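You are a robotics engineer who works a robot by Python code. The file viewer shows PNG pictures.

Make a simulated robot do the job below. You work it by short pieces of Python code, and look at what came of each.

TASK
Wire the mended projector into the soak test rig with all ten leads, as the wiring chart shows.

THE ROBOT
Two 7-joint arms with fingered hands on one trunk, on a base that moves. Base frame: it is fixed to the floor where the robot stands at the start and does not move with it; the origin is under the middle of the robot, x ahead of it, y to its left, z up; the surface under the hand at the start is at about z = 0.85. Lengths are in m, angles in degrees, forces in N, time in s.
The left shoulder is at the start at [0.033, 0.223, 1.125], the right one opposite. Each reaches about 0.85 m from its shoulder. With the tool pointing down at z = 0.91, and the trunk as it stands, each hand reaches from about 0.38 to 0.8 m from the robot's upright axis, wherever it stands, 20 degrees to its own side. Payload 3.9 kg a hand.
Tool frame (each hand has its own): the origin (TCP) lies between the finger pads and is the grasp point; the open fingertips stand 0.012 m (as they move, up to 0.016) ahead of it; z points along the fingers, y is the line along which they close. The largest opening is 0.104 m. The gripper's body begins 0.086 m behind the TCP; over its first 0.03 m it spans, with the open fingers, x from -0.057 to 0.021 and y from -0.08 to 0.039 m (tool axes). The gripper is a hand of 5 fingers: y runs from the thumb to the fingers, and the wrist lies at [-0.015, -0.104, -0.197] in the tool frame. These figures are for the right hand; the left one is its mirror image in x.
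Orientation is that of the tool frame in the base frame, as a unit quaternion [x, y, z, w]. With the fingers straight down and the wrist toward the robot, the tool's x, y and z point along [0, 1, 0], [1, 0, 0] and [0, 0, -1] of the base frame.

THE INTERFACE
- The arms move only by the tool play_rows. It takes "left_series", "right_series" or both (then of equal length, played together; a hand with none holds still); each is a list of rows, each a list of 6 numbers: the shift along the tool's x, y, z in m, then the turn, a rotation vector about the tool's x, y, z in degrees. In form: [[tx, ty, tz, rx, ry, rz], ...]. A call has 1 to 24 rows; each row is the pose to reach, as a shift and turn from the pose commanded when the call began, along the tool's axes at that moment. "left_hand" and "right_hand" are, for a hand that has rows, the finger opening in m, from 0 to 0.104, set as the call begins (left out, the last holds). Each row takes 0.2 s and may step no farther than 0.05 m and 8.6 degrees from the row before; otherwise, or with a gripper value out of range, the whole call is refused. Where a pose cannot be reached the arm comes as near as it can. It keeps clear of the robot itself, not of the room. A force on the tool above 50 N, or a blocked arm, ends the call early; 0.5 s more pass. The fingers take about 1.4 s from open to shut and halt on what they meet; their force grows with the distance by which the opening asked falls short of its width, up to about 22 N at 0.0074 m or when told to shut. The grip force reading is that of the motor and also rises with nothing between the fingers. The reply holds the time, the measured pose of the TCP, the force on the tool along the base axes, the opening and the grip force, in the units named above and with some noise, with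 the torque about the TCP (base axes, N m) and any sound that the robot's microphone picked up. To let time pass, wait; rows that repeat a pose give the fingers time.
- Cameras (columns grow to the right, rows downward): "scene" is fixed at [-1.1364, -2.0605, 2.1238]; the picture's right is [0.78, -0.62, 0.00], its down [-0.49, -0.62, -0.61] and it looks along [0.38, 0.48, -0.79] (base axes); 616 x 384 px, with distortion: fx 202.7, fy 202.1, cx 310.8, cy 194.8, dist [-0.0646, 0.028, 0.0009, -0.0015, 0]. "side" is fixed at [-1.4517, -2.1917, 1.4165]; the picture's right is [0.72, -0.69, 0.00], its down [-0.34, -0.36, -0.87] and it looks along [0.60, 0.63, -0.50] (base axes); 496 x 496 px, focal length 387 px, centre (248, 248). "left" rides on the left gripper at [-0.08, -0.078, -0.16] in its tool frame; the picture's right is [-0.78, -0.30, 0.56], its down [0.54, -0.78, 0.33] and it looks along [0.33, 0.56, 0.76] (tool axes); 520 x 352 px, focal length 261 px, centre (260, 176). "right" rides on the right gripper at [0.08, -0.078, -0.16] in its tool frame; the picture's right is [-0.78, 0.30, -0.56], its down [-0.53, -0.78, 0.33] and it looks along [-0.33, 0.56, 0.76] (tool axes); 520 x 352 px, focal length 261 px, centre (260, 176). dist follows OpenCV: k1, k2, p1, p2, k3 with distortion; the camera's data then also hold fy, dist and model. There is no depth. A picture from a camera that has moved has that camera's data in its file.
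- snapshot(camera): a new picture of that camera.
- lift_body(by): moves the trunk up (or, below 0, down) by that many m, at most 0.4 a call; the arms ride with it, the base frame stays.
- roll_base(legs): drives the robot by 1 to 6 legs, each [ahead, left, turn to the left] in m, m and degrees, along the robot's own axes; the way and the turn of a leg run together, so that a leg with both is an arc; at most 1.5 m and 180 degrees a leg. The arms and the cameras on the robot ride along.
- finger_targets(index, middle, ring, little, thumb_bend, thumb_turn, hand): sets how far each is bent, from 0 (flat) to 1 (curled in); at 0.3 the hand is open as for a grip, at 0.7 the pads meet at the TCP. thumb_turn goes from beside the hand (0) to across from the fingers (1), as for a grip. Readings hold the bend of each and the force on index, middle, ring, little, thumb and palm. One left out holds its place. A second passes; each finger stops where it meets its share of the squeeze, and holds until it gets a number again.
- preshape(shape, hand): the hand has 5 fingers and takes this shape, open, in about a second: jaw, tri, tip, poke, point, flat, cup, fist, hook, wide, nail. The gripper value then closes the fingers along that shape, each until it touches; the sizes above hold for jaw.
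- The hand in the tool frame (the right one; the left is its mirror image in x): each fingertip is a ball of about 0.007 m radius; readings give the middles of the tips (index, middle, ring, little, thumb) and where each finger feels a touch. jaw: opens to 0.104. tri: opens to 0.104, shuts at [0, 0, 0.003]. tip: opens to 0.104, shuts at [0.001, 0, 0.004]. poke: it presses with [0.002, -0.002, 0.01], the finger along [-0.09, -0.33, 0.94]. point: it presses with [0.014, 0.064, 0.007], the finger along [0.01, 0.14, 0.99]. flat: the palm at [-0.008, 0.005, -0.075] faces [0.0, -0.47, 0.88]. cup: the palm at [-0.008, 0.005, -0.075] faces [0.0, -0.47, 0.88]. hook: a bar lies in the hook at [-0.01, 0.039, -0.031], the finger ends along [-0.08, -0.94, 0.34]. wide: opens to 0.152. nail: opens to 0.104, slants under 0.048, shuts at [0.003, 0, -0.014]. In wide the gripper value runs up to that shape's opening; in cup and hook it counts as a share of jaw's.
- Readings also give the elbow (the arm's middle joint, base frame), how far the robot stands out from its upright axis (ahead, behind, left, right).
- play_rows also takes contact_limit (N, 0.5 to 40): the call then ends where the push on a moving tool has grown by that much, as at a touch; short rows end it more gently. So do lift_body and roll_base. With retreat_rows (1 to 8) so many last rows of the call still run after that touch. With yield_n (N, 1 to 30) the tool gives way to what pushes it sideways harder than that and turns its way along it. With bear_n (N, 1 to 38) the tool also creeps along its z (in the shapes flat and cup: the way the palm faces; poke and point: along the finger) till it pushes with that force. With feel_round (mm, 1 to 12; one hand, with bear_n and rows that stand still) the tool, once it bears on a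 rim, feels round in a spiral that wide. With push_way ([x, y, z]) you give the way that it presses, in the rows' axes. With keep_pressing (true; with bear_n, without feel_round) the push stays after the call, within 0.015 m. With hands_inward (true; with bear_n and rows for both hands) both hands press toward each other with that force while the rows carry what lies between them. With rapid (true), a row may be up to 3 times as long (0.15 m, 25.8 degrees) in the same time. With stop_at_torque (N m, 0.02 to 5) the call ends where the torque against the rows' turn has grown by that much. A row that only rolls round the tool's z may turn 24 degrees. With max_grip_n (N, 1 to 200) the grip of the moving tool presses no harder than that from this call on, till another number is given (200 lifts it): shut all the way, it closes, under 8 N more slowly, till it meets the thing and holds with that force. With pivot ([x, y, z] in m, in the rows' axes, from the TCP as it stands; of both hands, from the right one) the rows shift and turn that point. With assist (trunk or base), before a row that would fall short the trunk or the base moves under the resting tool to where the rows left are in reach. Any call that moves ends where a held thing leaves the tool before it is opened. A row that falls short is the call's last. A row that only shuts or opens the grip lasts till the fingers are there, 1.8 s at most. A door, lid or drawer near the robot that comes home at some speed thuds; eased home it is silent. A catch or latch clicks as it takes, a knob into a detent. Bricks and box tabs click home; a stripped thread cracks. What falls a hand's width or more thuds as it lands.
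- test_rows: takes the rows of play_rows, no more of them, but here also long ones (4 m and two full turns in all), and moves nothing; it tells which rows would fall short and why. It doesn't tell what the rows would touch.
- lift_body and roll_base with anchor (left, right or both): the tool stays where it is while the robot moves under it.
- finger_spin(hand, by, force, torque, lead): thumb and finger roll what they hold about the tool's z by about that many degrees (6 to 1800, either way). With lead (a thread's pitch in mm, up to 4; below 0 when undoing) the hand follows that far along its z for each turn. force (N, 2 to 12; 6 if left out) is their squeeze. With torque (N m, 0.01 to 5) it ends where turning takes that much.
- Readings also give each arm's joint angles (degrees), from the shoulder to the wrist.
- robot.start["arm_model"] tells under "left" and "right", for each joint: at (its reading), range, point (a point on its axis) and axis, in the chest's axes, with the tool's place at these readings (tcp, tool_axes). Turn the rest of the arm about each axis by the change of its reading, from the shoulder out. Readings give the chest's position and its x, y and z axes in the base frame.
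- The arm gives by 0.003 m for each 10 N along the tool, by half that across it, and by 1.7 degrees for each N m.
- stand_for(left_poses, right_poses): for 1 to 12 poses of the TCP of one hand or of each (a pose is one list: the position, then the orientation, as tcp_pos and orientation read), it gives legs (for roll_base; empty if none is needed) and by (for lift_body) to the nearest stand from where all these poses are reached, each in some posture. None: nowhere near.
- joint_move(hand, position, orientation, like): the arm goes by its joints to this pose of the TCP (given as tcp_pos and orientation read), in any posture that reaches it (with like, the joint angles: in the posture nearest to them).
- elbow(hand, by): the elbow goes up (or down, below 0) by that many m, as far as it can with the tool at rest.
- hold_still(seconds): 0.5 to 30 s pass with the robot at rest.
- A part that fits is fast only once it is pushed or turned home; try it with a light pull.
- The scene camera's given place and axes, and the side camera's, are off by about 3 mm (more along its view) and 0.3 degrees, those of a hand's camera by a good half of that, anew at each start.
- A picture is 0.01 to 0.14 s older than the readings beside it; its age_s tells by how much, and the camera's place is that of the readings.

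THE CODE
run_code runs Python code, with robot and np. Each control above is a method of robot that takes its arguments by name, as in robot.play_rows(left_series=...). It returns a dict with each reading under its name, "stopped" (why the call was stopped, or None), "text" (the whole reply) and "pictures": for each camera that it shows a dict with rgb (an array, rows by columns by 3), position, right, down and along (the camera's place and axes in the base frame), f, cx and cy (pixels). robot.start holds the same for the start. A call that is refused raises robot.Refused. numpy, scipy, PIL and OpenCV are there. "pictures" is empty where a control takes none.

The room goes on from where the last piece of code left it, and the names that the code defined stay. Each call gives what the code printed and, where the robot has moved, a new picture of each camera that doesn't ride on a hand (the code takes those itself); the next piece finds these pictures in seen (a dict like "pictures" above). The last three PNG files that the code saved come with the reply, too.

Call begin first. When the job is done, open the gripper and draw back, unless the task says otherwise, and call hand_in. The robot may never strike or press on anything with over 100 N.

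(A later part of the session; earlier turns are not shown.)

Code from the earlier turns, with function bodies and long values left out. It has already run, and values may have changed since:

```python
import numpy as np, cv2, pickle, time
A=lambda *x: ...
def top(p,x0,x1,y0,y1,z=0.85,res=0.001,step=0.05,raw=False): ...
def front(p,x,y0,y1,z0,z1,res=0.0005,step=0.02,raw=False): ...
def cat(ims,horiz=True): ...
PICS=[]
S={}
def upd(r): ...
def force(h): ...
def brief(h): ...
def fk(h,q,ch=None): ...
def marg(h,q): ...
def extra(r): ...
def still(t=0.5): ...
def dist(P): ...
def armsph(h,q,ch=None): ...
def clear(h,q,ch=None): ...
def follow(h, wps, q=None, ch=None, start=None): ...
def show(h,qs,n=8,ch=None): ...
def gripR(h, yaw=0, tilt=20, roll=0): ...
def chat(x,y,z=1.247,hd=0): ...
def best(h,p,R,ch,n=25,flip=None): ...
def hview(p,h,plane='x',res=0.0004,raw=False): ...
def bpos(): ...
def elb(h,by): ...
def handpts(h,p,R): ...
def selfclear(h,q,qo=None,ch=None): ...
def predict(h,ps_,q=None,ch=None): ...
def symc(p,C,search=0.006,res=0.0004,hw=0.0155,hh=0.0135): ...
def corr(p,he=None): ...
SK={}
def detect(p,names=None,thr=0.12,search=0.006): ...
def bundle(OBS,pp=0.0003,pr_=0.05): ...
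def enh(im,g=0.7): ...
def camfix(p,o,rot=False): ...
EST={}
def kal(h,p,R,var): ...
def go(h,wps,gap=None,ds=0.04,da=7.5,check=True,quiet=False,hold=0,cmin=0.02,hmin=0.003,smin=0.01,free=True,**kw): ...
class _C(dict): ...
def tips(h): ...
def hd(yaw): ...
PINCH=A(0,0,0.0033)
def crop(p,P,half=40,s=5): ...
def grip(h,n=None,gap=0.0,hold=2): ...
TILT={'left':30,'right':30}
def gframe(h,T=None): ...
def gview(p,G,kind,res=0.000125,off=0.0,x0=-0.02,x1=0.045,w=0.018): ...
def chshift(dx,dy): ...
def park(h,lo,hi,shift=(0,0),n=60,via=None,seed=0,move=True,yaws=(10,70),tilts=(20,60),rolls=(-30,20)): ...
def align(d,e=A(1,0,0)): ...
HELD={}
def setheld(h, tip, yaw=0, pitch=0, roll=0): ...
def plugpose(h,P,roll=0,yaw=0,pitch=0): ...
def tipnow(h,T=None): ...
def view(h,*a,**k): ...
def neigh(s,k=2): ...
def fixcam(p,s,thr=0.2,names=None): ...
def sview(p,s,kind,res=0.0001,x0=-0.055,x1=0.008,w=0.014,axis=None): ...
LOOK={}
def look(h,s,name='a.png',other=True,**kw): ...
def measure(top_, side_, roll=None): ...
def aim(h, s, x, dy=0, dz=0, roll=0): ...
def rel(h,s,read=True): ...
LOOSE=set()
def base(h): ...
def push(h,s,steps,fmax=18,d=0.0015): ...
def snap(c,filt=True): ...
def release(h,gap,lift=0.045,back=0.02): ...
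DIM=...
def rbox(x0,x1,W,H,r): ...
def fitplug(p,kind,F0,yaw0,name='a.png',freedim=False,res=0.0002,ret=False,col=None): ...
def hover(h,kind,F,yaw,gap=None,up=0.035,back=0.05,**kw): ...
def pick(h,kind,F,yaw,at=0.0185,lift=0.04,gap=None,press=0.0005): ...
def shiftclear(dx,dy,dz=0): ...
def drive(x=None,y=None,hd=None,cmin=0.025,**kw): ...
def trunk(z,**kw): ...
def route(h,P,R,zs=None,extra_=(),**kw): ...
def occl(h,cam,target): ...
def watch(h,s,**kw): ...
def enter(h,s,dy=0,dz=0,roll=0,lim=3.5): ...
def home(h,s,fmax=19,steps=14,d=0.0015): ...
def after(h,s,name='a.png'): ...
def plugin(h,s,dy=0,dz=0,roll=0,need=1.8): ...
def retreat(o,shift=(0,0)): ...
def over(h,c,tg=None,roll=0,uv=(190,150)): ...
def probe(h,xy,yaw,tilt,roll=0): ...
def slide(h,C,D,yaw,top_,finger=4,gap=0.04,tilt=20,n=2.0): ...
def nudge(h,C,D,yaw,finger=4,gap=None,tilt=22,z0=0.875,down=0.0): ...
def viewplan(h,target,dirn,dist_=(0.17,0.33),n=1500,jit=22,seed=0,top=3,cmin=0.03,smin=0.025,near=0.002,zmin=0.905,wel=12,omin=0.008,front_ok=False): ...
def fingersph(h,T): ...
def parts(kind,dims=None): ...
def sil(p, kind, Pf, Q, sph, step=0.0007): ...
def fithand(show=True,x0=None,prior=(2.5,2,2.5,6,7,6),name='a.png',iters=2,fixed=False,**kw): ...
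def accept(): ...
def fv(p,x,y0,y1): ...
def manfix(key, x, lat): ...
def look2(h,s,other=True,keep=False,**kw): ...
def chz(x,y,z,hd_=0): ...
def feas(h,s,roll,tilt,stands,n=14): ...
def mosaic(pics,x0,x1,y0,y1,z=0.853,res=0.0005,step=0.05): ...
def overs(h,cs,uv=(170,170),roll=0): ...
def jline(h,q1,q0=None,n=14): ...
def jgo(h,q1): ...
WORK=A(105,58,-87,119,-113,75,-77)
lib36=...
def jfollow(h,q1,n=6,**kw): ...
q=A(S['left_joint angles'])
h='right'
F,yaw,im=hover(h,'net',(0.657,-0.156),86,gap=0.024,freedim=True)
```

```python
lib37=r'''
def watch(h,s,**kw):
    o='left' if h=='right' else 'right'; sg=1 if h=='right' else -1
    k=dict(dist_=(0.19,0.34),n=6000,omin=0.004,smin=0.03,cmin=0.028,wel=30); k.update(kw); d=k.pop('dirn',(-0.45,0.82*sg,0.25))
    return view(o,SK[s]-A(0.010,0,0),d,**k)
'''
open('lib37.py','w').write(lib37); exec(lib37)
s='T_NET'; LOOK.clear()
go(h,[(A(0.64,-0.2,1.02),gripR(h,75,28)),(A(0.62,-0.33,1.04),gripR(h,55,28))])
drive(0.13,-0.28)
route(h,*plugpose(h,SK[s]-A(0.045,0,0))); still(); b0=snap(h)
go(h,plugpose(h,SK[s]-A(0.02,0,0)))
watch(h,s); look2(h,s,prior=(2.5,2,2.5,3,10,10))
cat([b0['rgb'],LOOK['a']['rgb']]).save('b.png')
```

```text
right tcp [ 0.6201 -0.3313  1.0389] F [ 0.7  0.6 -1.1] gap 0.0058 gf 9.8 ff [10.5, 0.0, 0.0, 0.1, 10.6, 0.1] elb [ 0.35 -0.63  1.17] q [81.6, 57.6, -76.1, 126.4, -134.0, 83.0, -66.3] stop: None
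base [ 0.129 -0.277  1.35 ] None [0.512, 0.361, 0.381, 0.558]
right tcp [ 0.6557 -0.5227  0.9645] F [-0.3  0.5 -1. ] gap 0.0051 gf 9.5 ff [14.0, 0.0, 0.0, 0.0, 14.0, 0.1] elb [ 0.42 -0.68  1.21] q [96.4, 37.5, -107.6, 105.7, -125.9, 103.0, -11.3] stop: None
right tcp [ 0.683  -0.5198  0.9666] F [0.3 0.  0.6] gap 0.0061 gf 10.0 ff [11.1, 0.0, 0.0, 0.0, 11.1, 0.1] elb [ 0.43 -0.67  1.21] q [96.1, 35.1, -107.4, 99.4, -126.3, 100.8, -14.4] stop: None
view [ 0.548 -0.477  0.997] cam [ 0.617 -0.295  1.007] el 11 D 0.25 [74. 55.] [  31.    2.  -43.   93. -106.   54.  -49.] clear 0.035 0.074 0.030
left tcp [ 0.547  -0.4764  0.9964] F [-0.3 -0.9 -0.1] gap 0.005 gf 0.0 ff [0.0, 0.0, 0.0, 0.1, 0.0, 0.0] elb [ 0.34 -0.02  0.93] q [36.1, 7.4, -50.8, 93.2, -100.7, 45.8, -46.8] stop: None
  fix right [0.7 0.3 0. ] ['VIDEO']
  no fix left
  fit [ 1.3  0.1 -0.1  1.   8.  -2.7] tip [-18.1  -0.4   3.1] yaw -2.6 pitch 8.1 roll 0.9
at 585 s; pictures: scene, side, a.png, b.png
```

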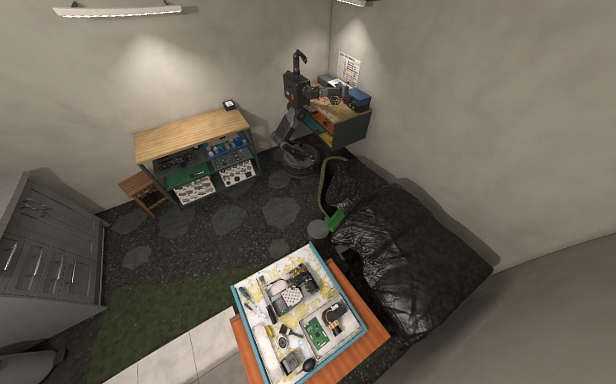

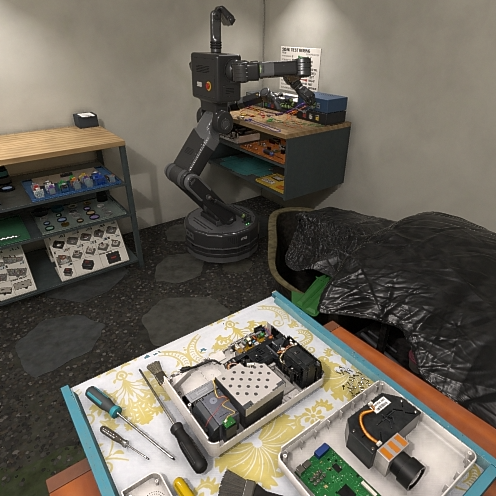

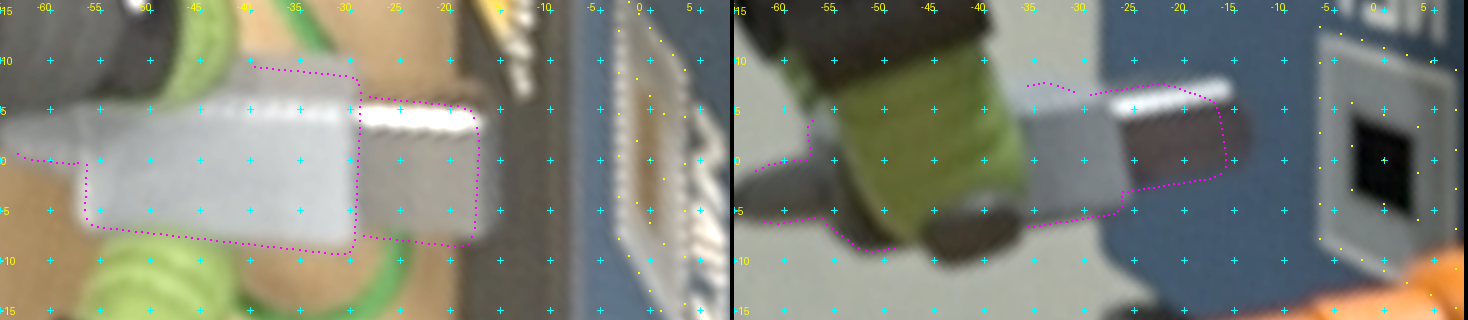

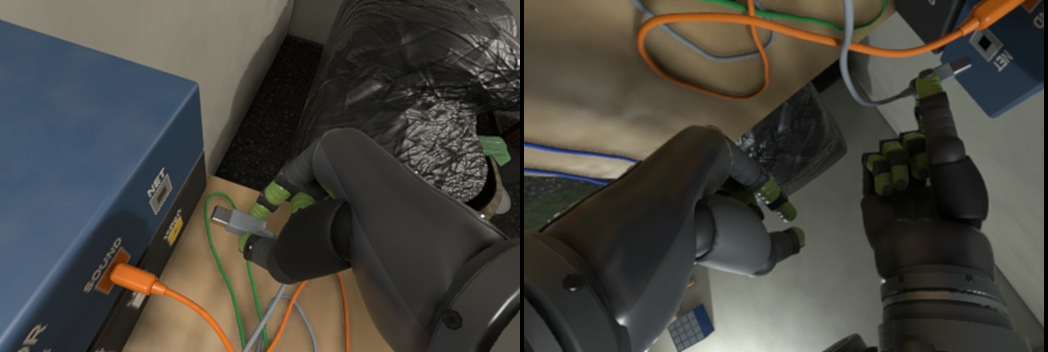

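```python
DIM['net']=(0.0265,0.0145,0.0115,0.013,0.0117,0.008); HELD[h]=(HELD[h][0]+HELD[h][1][:,0]*0.0015,HELD[h][1])
fithand(x0=[1.3,1.3,0.6,0,8,-2.7],fixed=True,name='b.png'); accept()
go(h,aim(h,s,-16)); go(h,aim(h,s,-9)); look2(h,s,keep=True,prior=(1,1,1,2,4,3))
```

```text
fit [ 1.3  1.3  0.6  0.   8.  -2.7] tip [-16.6   0.7   4. ] yaw -2.6 pitch 8.1 roll -0.1
  in grip [33.7  0.1 -2.1] off [ 0.7  0.1 -0.2]
right tcp [ 0.6838 -0.523   0.9681] F [0.1 0.7 0.7] gap 0.0061 gf 10.0 ff [10.5, 0.1, 0.1, 0.0, 10.6, 0.0] elb [ 0.43 -0.67  1.22] q [97.1, 34.7, -106.3, 94.9, -120.6, 99.7, -24.6] stop: None
right tcp [ 0.6913 -0.5228  0.9659] F [-0.3  0.5  0.4] gap 0.0061 gf 10.3 ff [10.6, 0.0, 0.1, 0.1, 10.6, 0.0] elb [ 0.43 -0.66  1.22] q [97.0, 33.9, -106.4, 92.9, -120.6, 99.4, -25.8] stop: None
  no fix right
  fit [-1.  -0.9 -0.8 -0.  -0.2 -1.5] tip [-9.9 -1.5 -1.1] yaw -1.5 pitch -0.2 roll -0.2
at 587 s; pictures: scene, side, b.png, a.png
```

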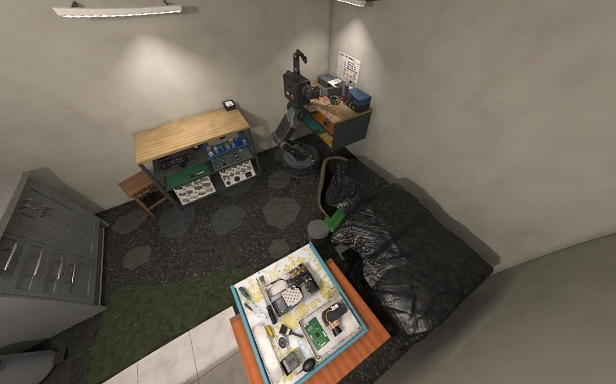

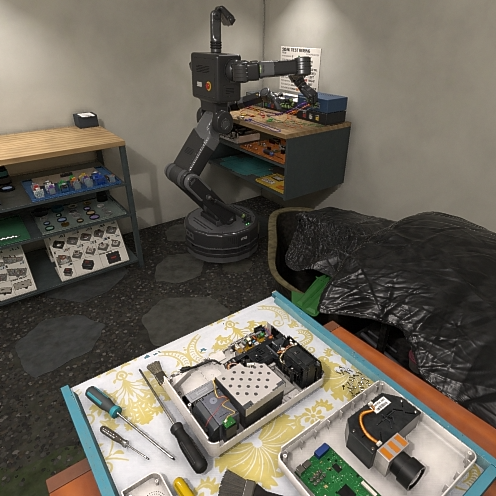

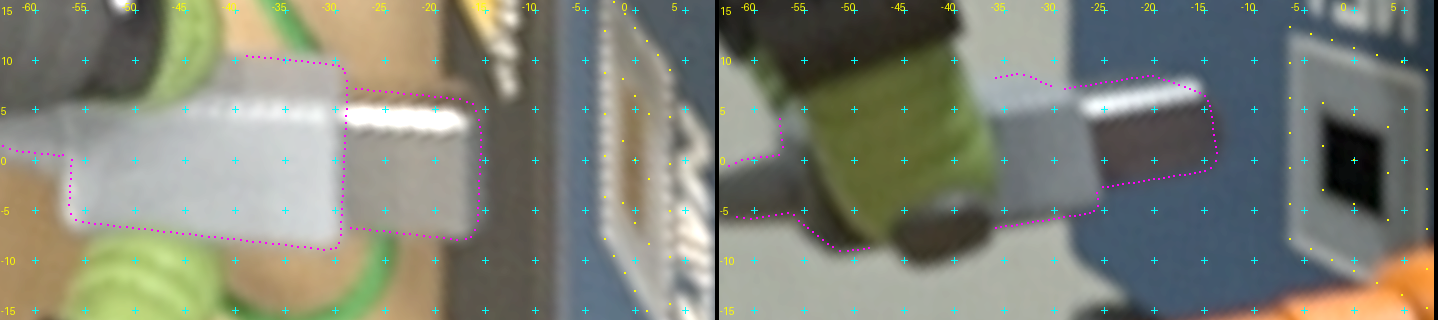

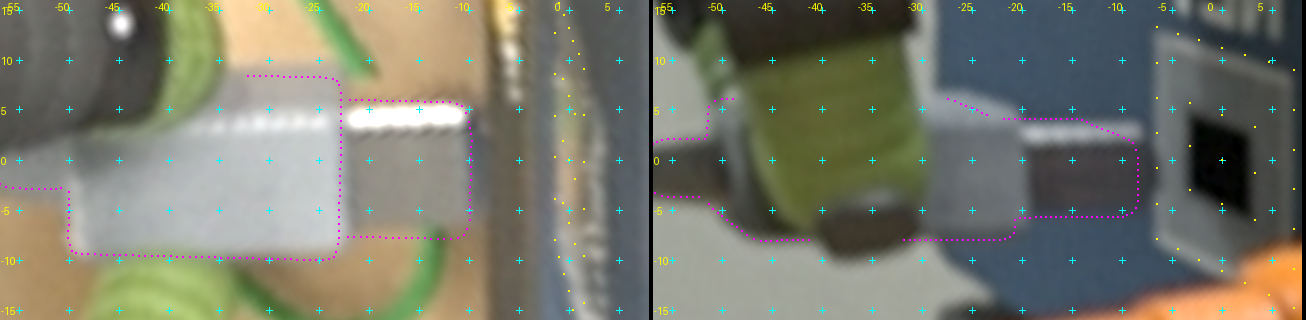

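```python
plugin(h,s,need=1.5)
```

```text
>> stopped in row 9 (right hand): the force on the tool changed by as much as was asked; the commanded pose now lies on the row's line, as far along as the tool got
right tcp [ 0.7043 -0.5237  0.9662] F [-3.2 -0.3  0.6] gap 0.006 gf 18.0 ff [18.8, 0.0, 0.0, 0.0, 18.5, 0.0] elb [ 0.43 -0.66  1.22] q [96.7, 32.9, -106.1, 89.6, -120.6, 98.0, -27.6] stop: stopped in row 9 (right hand): the force on the tool changed by as much as was asked; the commanded pose now lies on the row's line, as far along as the tool got
entered [ 5.  -0.7 -0.5] [-3.2 -0.5  0. ]
0 read [ 5.2 -0.6 -0.5] F [-5.9 -0.7  0.5] gf 22.0
1 read [ 4.2 -1.7  0.2] F [-6.9  0.3  1.3] gf 21.8
2 read [ 6.6 -2.   0. ] F [-6.  -0.9  0.5] gf 22.4
3 read [ 6.8 -1.9  0. ] F [-8.5 -1.6  1.2] gf 21.9
4 read [ 8.2 -2.   0.2] F [-9.7  0.4  0.1] gf 21.8
5 read [ 9.  -1.2 -0.2] F [-11.8  -0.8   1.3] gf 22.1
6 read [ 9.3 -1.  -0.1] F [-12.5  -1.5   0.8] gf 21.5
7 read [ 9.7 -2.3  1.1] F [-13.5  -1.3   1.2] gf 22.2
8 read [11.4 -0.8 -0.3] F [-14.9  -1.    1.2] gf 22.2
9 read [11.6 -0.9 -0. ] F [-16.8  -0.5   1. ] gf 22.1
10 read [14.4 -1.3  0.7] F [-13.9  -0.7   1.9] gf 21.8
11 read [14.7 -1.5  0.7] F [-15.5  -0.7   0.7] gf 22.2
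12 read [17.  -0.   1.1] F [-15.4  -0.    2.1] gf 21.7
13 read [18.1 -0.2  0.9] F [-17.4   0.2   2.7] gf 21.9
NO SNAP
  no fix right
  no fix left
  predicted tip [16.6 -0.1  1. ] dir [ 1.    -0.007 -0.007]
at 602 s; pictures: scene, side, a.png
```

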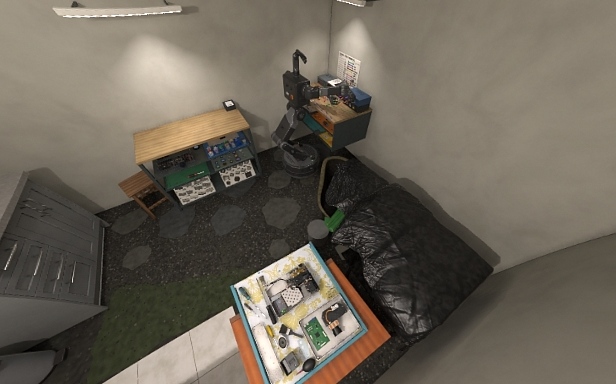

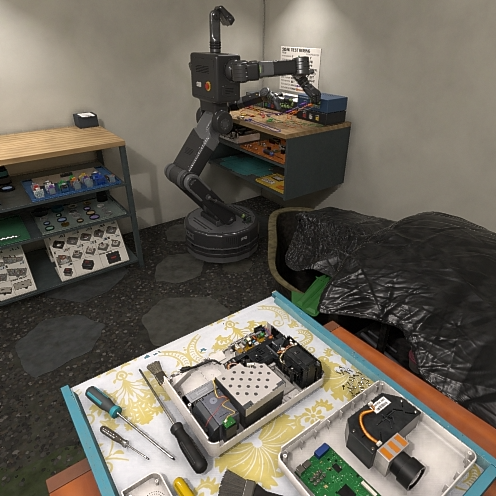

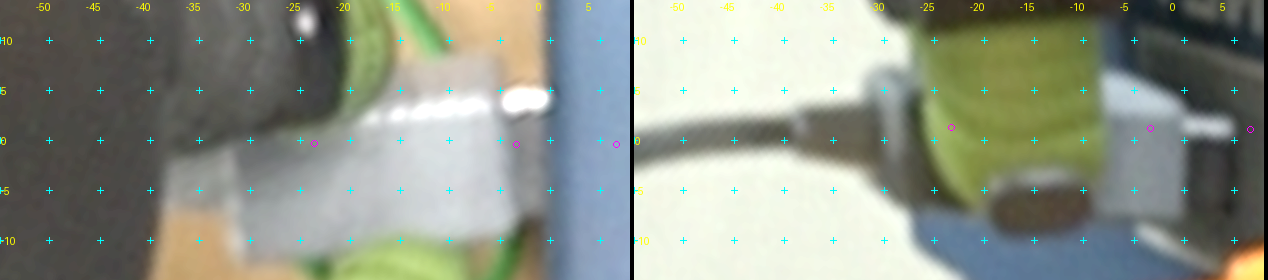

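```python
lib38=r'''
def ease(h,to=0.0):
    LOOSE.add(h)
    for i in range(5):
        still(); F=force(h)
        if abs(F[0]+to)<1.5: break
        P,R=base(h); go(h,(P+A((F[0]+to)*0.00048,0,0),R),check=False,free=False,quiet=True,hold=1)
    print('eased',F.round(1),rel(h,LOOK['s']))
'''
open('lib38.py','w').write(lib38); exec(lib38)
a0=[p for p in PICS if p['cam']=='left'][-3]
ease(h,1.0); a1=snap('left'); b1=snap('right'); a1=dict(a0,rgb=a1['rgb'])
cat([cat([enh(front(p,0.7331,-0.56,-0.43,0.93,1.0,res=0.0002,step=0.01)) for p in (a0,a1)]),cat([sview(b1,s,'top'),sview(a1,s,'side')])],False).save('a.png')
```

```text
eased [-2.2 -1.4  1.2] [15.  -0.5  1.5]
at 605 s; pictures: scene, side, a.png
```

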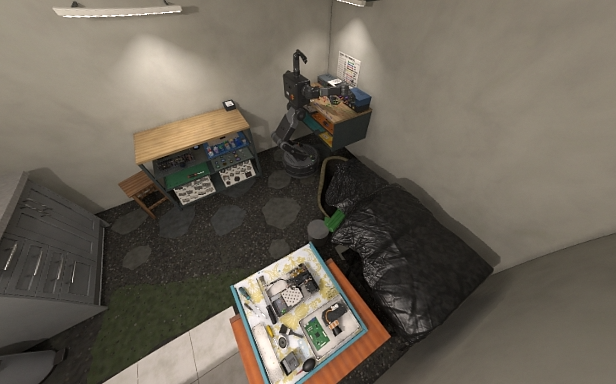

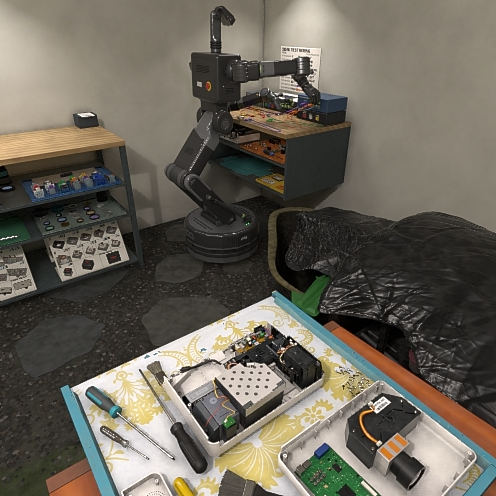

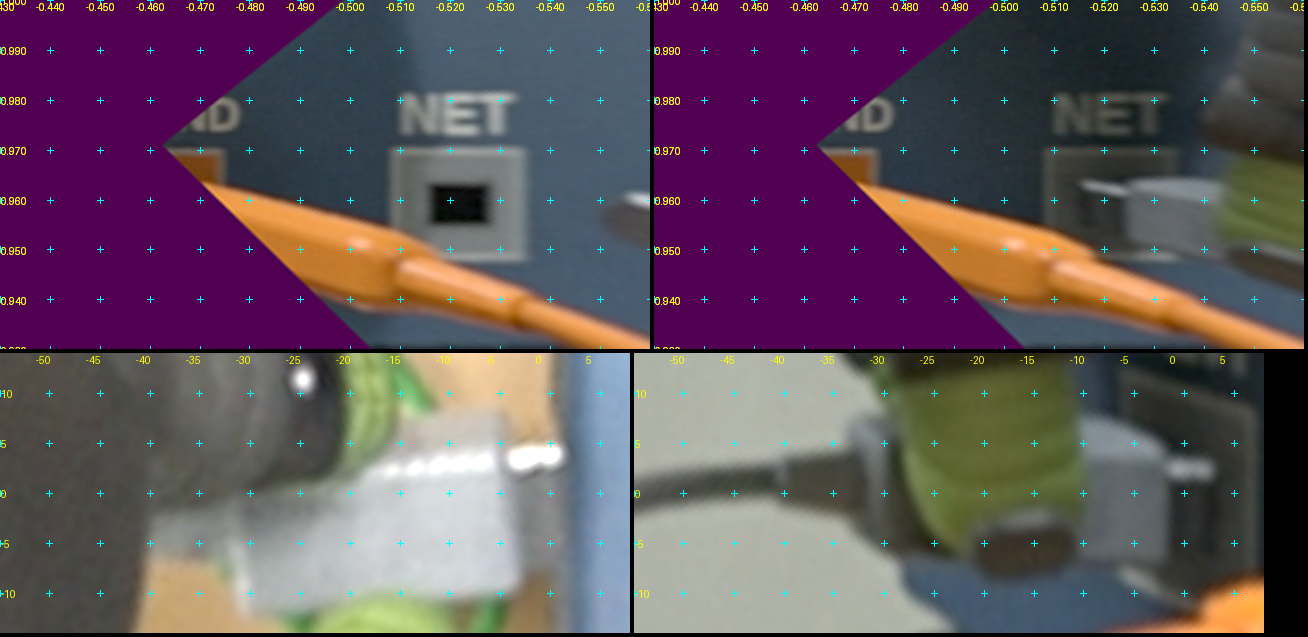

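```python
ease(h,0); grip(h,None,gap=0.021,hold=3); LOOSE.discard(h); still()
EST.pop(h); Rb=gripR(h,0,25)
Pb=SK[s]+A(-0.0425,0,0.0005)-Rb@PINCH-LOOK['off']
go(h,[(base(h)[0]+A(-0.012,0,0),None),(Pb,Rb)],ds=0.004,contact_limit=4); still()
a1=dict(a0,rgb=snap('left')['rgb']); b1=snap(h)
cat([sview(b1,s,'top',x0=-0.06),sview(a1,s,'side',x0=-0.06)]).save('a.png')
```

```text
eased [1.3 1.  0.5] [13.6 -0.1  0.2]
right tcp [ 0.7112 -0.5234  0.9681] F [-0.2  0.1  0.5] gap 0.0202 gf 0.2 ff [0.0, 0.1, 0.0, 0.0, 0.1, 0.0] elb [ 0.44 -0.65  1.22] q [96.5, 32.3, -106.0, 87.8, -120.8, 97.3, -28.6] stop: None
right tcp [ 0.6886 -0.5217  0.9622] F [-0.4 -0.  -0.5] gap 0.0201 gf 0.1 ff [0.0, 0.0, 0.1, 0.1, 0.0, 0.0] elb [ 0.44 -0.66  1.21] q [95.8, 34.1, -106.8, 95.6, -124.1, 100.1, -18.6] stop: None
at 612 s; pictures: scene, side, a.png
```

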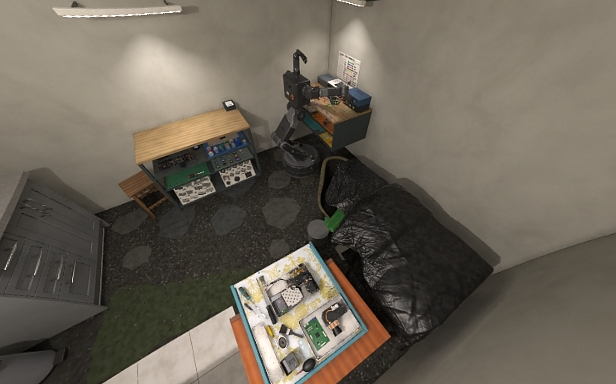

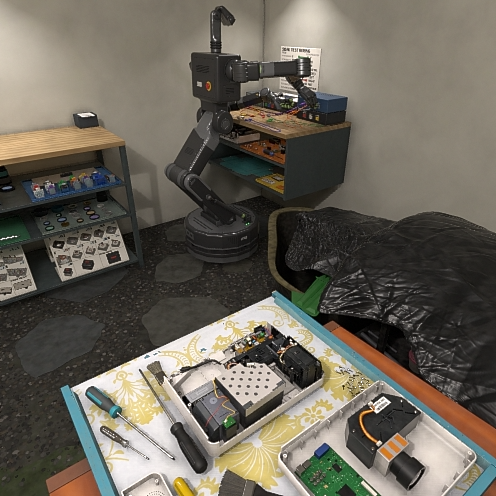

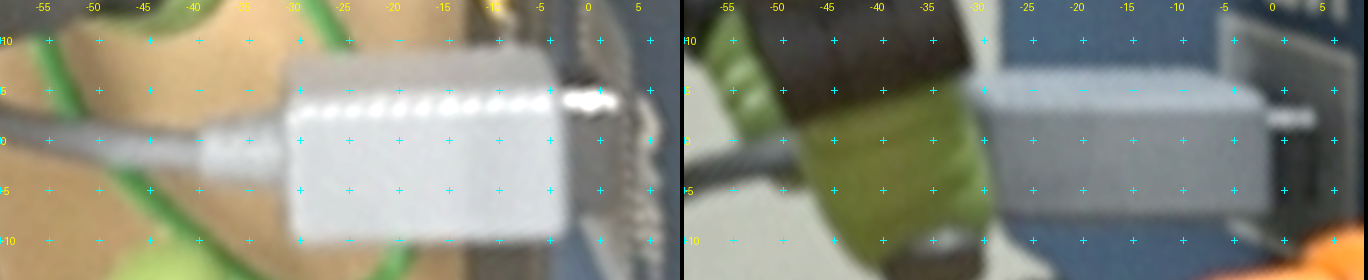

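```python
go(h,(base(h)[0]+A(0,-0.0008,0.0005),None),quiet=True)
grip(h,None,gap=0.005,hold=3); still(); brief(h)
g=home(h,s,fmax=23,steps=18)
a1=dict(a0,rgb=snap('left')['rgb']); b1=snap(h)
cat([sview(b1,s,'top',x0=-0.06),sview(a1,s,'side',x0=-0.06)]).save('a.png')
```

```text
right tcp [ 0.6884 -0.5222  0.9626] F [-0.9 -0.4  0.2] gap 0.0067 gf 6.1 ff [0.0, 0.0, 0.1, 0.0, 0.0, 0.0] elb [ 0.44 -0.66  1.21] q [95.8, 34.1, -106.7, 95.5, -124.0, 100.2, -18.7] stop: None
right tcp [ 0.6877 -0.5233  0.9632] F [-1.7 -0.1  0.7] gap 0.0049 gf 2.9 ff [0.0, 0.0, 0.0, 0.0, 0.0, 0.0] elb [ 0.44 -0.66  1.21] q [95.8, 34.2, -106.7, 95.5, -124.0, 100.2, -18.7] stop: None
0 read [-9.1 -1.8 -0.7] F [-2.3 -0.1  1.2] gf 0.6
1 read [-8.8 -0.5 -1.4] F [-2.1  0.4 -0.4] gf 0.0
2 read [-6.3 -0.9 -0.9] F [-2.7 -0.5  0.6] gf 0.7
3 read [-5.3 -1.5 -1.8] F [-3.4 -0.   0.9] gf 0.7
4 read [-5.3 -1.3  0.4] F [-6.  -1.   0.1] gf 0.4
5 read [-4.9 -1.3  0.5] F [-6.5 -0.5  0.4] gf 0.0
6 read [-3.4 -1.5 -1.5] F [-9.3 -0.6 -0.2] gf 0.5
7 read [-2.9 -2.1 -1.8] F [-10.8  -1.5   0.5] gf 0.3
  >> heard: snap
8 read [-0.6 -1.9 -1. ] F [-9.1 -1.4  0.2] gf 0.8
9 read [-0.  -2.5 -1.3] F [-10.8  -1.8   1.1] gf 0.1
at 622 s; pictures: scene, side, a.png
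```

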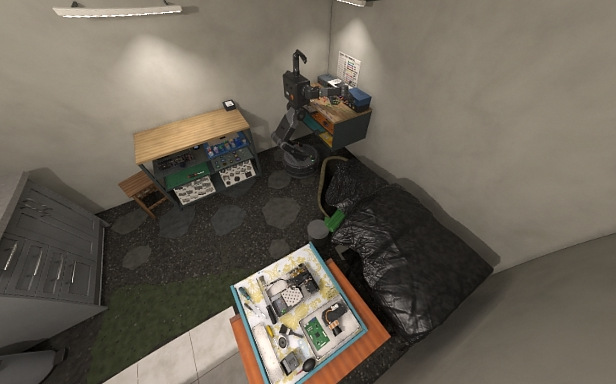

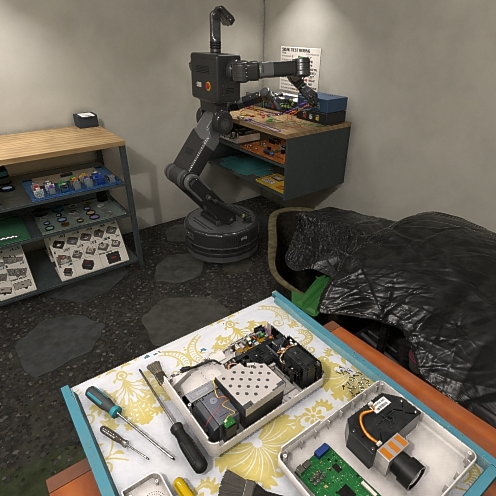

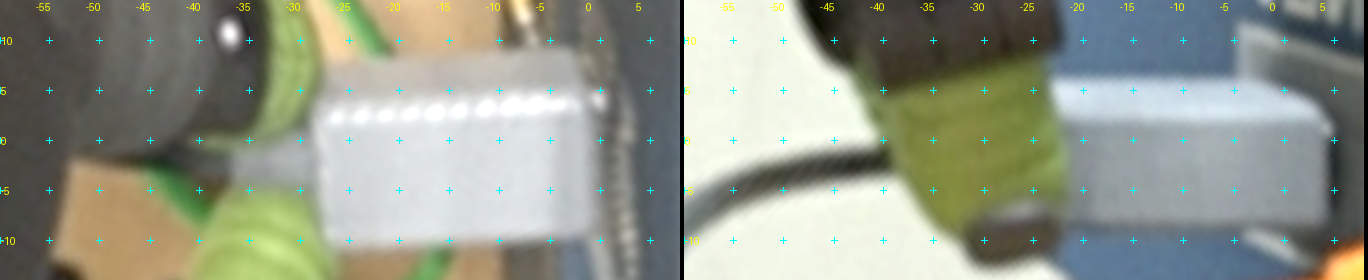

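```python
release(h,0.02); after(h,s,'b.png')
p0,R0=base('left'); park('left',(0.5,-0.12,1.12),(0.62,0.0,1.3),shift=(0,0.12),via=[(p0+A(0,0.08,0.06),None)],yaws=(20,90),tilts=(40,100),rolls=(-60,10),n=100)
go(h,(A(0.62,-0.48,1.06),gripR(h,50,28)),gap=0.005)
drive(0.12,-0.17)
M=overs('right',[(0.56,-0.42,1.2),(0.58,-0.28,1.18),(0.6,-0.15,1.15)])
mosaic(M,0.38,0.8,-0.62,0.1,res=0.0005).save('a.png')
```

```text
eased [-1.1 -0.1 -0.1]
right tcp [ 0.6964 -0.5231  0.9638] F [-0.4 -0.1  0.3] gap 0.021 gf 0.0 ff [0.1, 0.0, 0.1, 0.0, 0.1, 0.0] elb [ 0.44 -0.66  1.21] q [95.7, 33.4, -106.6, 93.3, -124.1, 99.4, -19.9] stop: None
right tcp [ 0.678  -0.5236  1.0086] F [ 0.1  0.7 -0.4] gap 0.021 gf 0.0 ff [0.0, 0.0, 0.0, 0.0, 0.1, 0.1] elb [ 0.43 -0.67  1.24] q [100.3, 36.0, -104.3, 99.5, -120.7, 104.6, -20.2] stop: None
  no fix left
park 0.059 [ 0.5624 -0.0688  1.1273] [  -7.   18.    2.  131. -163.   -0. -125.]
left tcp [ 0.5622 -0.0694  1.1279] F [ 0.2 -0.3 -1. ] gap 0.005 gf 0.0 ff [0.0, 0.1, 0.0, 0.0, 0.0, 0.0] elb [0.11 0.05 0.89] q [-7.5, 18.4, 2.5, 131.5, -162.1, 0.3, -126.2] stop: None
right tcp [ 0.6202 -0.478   1.0599] F [0.5 1.1 0.2] gap 0.0049 gf 0.0 ff [0.1, 0.0, 0.0, 0.1, 0.1, 0.0] elb [ 0.34 -0.76  1.24] q [107.3, 57.7, -102.0, 125.5, -127.0, 77.3, -56.0] stop: None
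base [ 0.1169 -0.1731  1.05  ] None [0.514, 0.361, 0.39, 0.557]
at 649 s; pictures: scene, side, b.png, a.png
```

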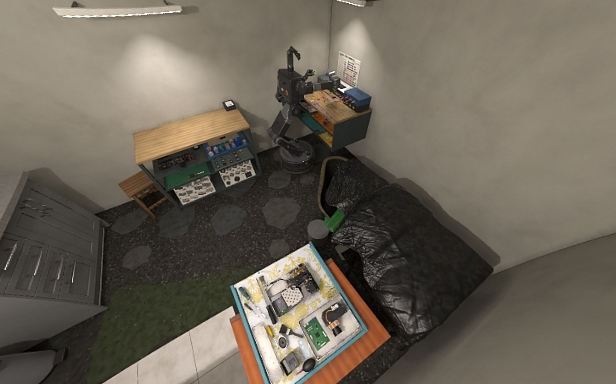

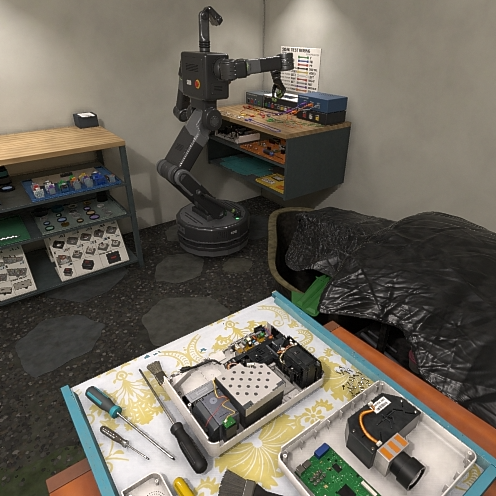

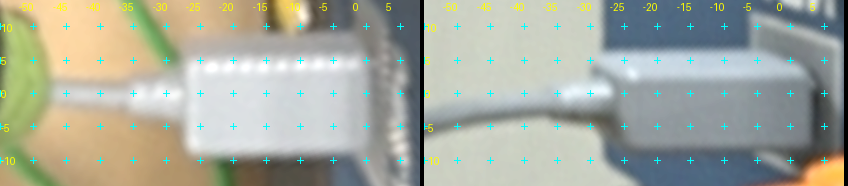

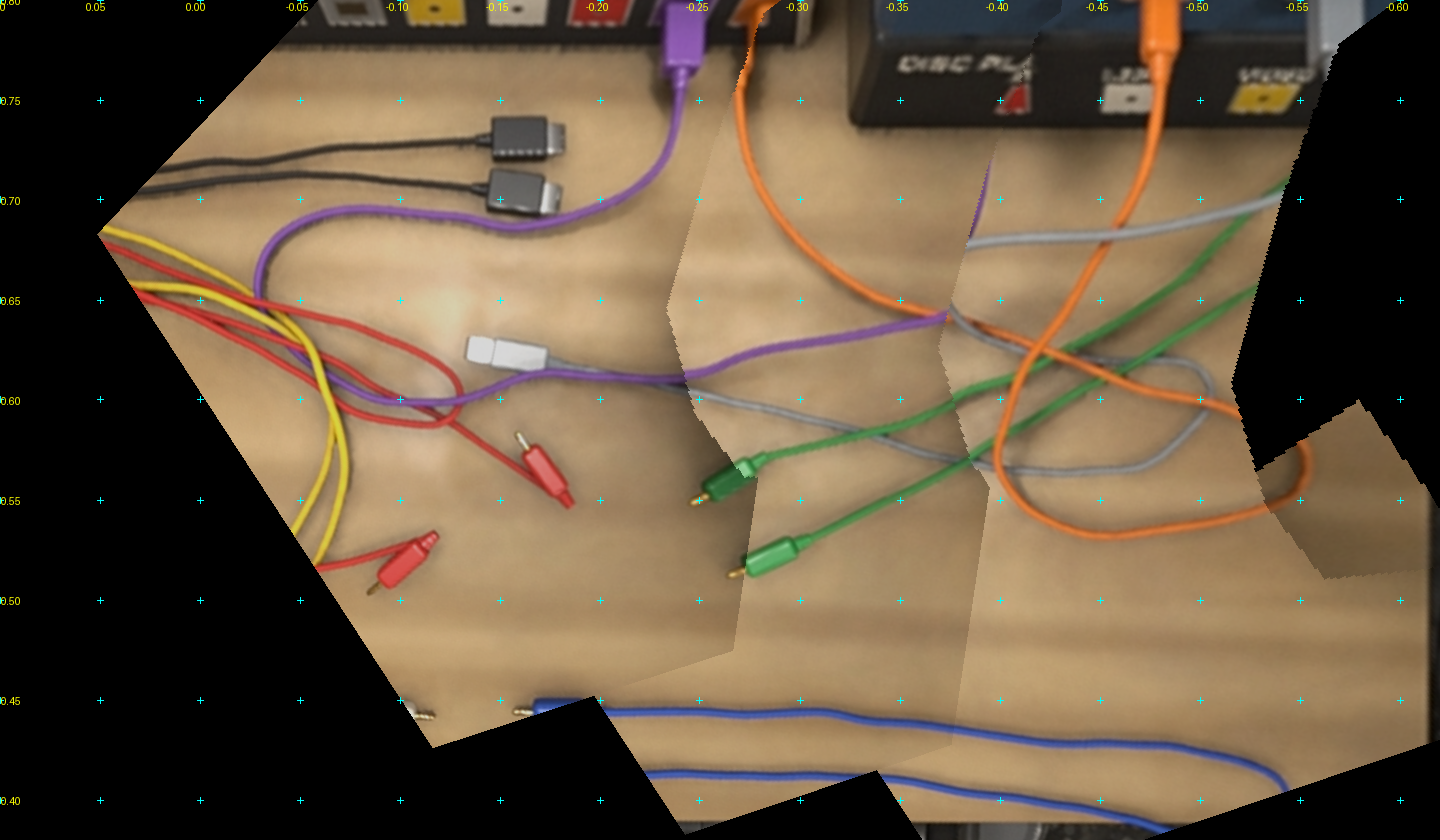

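```python
lib39=r'''
def nudge(h,C,D,yaw,finger=4,gap=None,tilt=22,roll=0,z0=0.875,down=0.0,zmin=0.856,lim=5,show=True):
    R=gripR(h,yaw,tilt,roll); p0=base(h)[0]
    if gap is not None: go(h,(None,None),gap=gap,quiet=True,hold=1,check=False); still()
    t=A(S[h+'_fingertips'])[finger]; t[0]=0; t[2]=0.0033
    P=A(C[0],C[1],z0)-R@t; go(h,[(P+A(0,0,0.045),R),(P,R)],quiet=True,ds=0.025); still()
    go(h,(P-A(0,0,z0-zmin),R),ds=0.001,contact_limit=2,check=False,quiet=True); still(); c1=snap(h)
    P=base(h)[0]+A(0,0,0.0003); print('finger at',P+R@t)
    Ds=D if isinstance(D,list) else [D]
    go(h,[(P+A(d[0],d[1],-down),R) for d in Ds],ds=0.002,check=False,contact_limit=lim,quiet=True); c2=snap(h)
    go(h,(base(h)[0]+A(0,0,0.04),R),ds=0.008,quiet=True)
    return cat([crop(c,c['T'][0]+R@t,75,2) for c in (c1,c2)])
def peek(h,C,half=0.07,yaw=None,z=0.95,res=0.0003):
    s=1 if h=='right' else -1; yaw=s*85 if yaw is None else yaw
    go(h,(A(C[0],C[1],z)-hd(yaw)*(half+0.01)+A(-0.01,0,0),gripR(h,yaw,30)),quiet=True); still(); p=snap(h)
    return enh(top(p,C[0]-half,C[0]+half,C[1]-half*1.3,C[1]+half*1.3,z=0.854,res=res,step=0.02),0.9)
'''
open('lib39.py','w').write(lib39); exec(lib39)
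im0=nudge(h,(0.7035,-0.09),(-0.042,0),80,finger=4,gap=0.003,roll=-12)
cat([im0,peek(h,(0.68,-0.13))]).save('a.png')
```

```text
>> stopped in row 18 (right hand): the force on the tool changed by as much as was asked; the commanded pose now lies on the row's line, as far along as the tool got
right tcp [ 0.7115 -0.0929  0.8635] F [ 0.1 -0.5  0.3] gap 0.0042 gf 0.0 ff [0.1, 0.0, 0.1, 0.0, 0.5, 0.0] elb [ 0.46 -0.42  1.13] q [81.6, 8.5, -109.5, 78.7, -156.0, 55.0, -59.3] stop: stopped in row 18 (right hand): the force on the tool changed by as much as was asked; the commanded pose now lies on the row's line, as far along as the tool got
finger at [ 0.7034 -0.0902  0.8591]
at 666 s; pictures: scene, side, a.png
```

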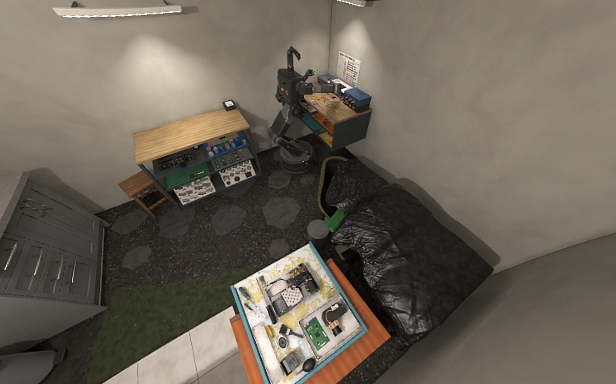

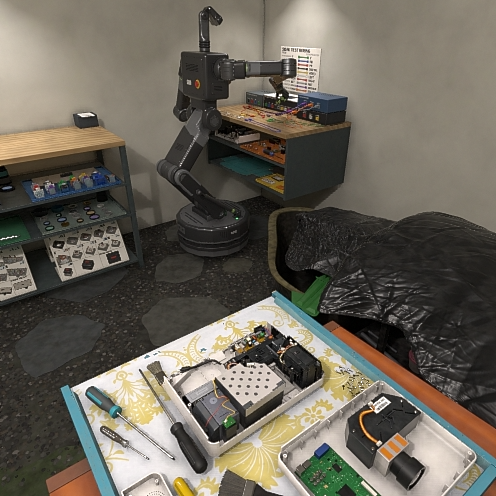

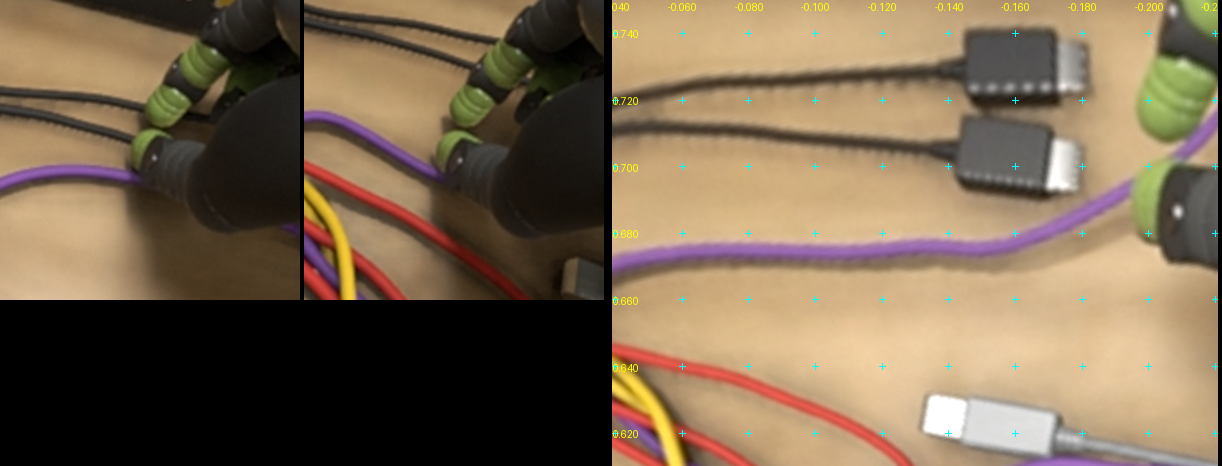

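```python
go('right',(A(0.58,-0.45,1.12),gripR('right',70,45,-15)))
drive(0.14,-0.36)
print(jline('left',WORK)); jgo('left',WORK)
h='left'; TILT[h]=24
F,yaw,im1=hover(h,'hdmi',(0.702,-0.171),-95,gap=0.026,freedim=True)
im0=nudge(h,(0.7175,-0.158),(0.010,0),-92,finger=0,tilt=24)
F,yaw,im=hover(h,'hdmi',F,yaw,gap=0.026,freedim=True)
cat([im0,top(PICS[-1],0.66,0.77,-0.2,-0.1,z=0.855,res=0.0003,step=0.01),im.crop((0,0,358,358))]).save('a.png')
```

```text
right tcp [ 0.5809 -0.4519  1.1201] F [-0.1 -0.7  0.9] gap 0.0047 gf 0.0 ff [0.0, 0.0, 0.1, 0.0, 0.1, 0.1] elb [ 0.16 -0.73  1.2 ] q [104.6, 91.4, -98.4, 129.8, -124.4, 33.9, -91.1] stop: None
base [ 0.1432 -0.3565  1.05  ] None [0.484, 0.362, 0.39, 0.62]
[0.072 0.144 0.252 1.116]
Traceback (most recent call last):
  File "code109", line 4, in <module>
    print(jline('left',WORK)); jgo('left',WORK)
                               ~~~^^^^^^^^^^^^^
Refused: it found no way there; nothing moved
at 672 s; pictures: scene, side
```

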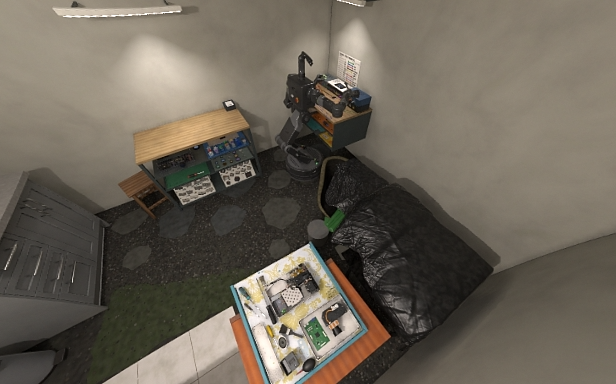

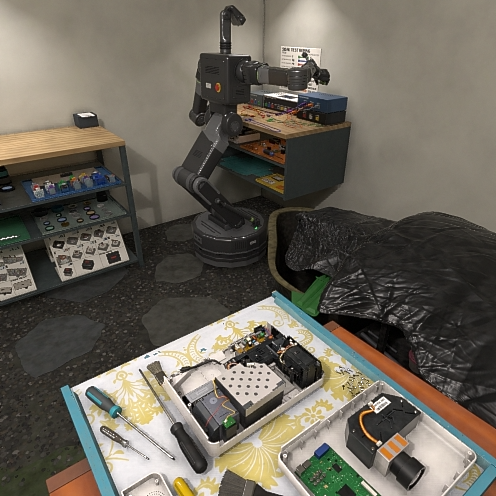

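```python
lib40=r'''
def morph(h,q1,n=4):
    q1=A(q1); c=jline(h,q1); c0=clear(h,S[h+'_joint angles'])
    if c[0]<min(0.03,c0-0.003) or c[1]<0.03 or c[2]<0.02: raise RuntimeError('morph clearance %s'%c)
    q0=A(S[h+'_joint angles'])
    for t in np.linspace(0,1,n+1)[1:]:
        q=q0+(q1-q0)*t; p,R,pts,_=fk(h,q); go(h,(p,R),quiet=True)
        dz=pts[3][2]-S[h+'_elbow'][2]
        if abs(dz)>0.015: r=upd(robot.elbow(hand=h,by=float(dz)))
    brief(h)
'''
open('lib40.py','w').write(lib40); exec(lib40)
morph('left',WORK,5)
```

```text
left tcp [ 0.6338 -0.1633  1.1236] F [-0.5 -0.1  0. ] gap 0.005 gf 0.1 ff [0.0, 0.1, 0.0, 0.0, 0.1, 0.1] elb [0.35 0.13 1.2 ] q [91.8, 56.7, -70.8, 119.1, -116.2, 82.2, -80.4] stop: None
at 683 s; pictures: scene, side
```

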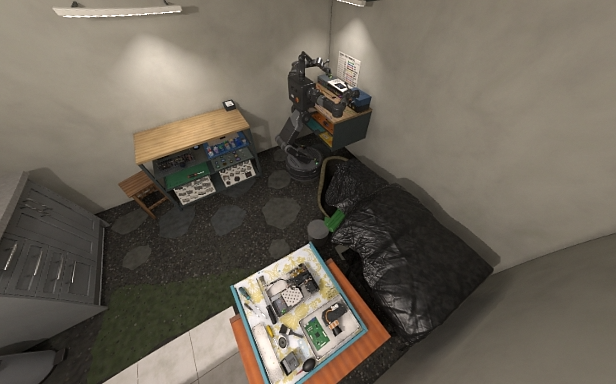

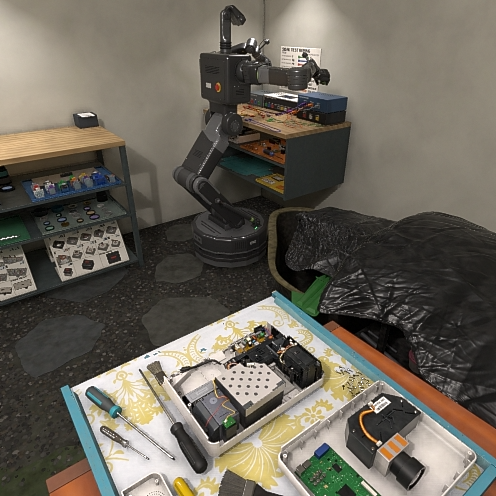

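```python
h='left'; TILT[h]=24
F,yaw,im1=hover(h,'hdmi',(0.702,-0.171),-95,gap=0.026,freedim=True)
im0=nudge(h,(0.7175,-0.158),(0.010,0),-92,finger=0,tilt=24)
F,yaw,im=hover(h,'hdmi',F,yaw,gap=0.026,freedim=True)
cat([im0,enh(top(PICS[-1],0.66,0.77,-0.2,-0.1,z=0.855,res=0.0003,step=0.01)),im.crop((0,0,358,358))]).save('a.png')
```

```text
left tcp [ 0.704  -0.1219  0.898 ] F [0.5 0.1 0.8] gap 0.0244 gf 0.0 ff [0.1, 0.1, 0.0, 0.1, 0.0, 0.1] elb [0.34 0.12 1.12] q [69.6, 54.5, -80.3, 87.5, -100.7, 38.1, -145.7] stop: None
  plug front [ 0.7    -0.178   0.8558] yaw -96.0 score 295 [ 6.4 -3.4]
  >> stopped in row 18 (left hand): the force on the tool changed by as much as was asked; the commanded pose now lies on the row's line, as far along as the tool got
left tcp [ 0.6952 -0.1548  0.8649] F [0.1 1.  0.1] gap 0.0268 gf 0.1 ff [0.0, 0.1, 0.1, 0.0, 0.0, 0.0] elb [0.35 0.11 1.1 ] q [66.1, 51.7, -81.7, 91.0, -116.0, 36.1, -129.1] stop: stopped in row 18 (left hand): the force on the tool changed by as much as was asked; the commanded pose now lies on the row's line, as far along as the tool got
finger at [ 0.7165 -0.1567  0.8625]
left tcp [ 0.7042 -0.1287  0.8969] F [-0.1 -0.6  0.5] gap 0.0269 gf 0.0 ff [0.0, 0.0, 0.1, 0.1, 0.0, 0.0] elb [0.35 0.12 1.12] q [69.3, 53.8, -80.0, 87.8, -101.3, 38.3, -145.4] stop: None
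  plug front [ 0.703  -0.1793  0.8558] yaw -93.6 score 301 [ 7.1 -3.7]
at 697 s; pictures: scene, side, a.png
```

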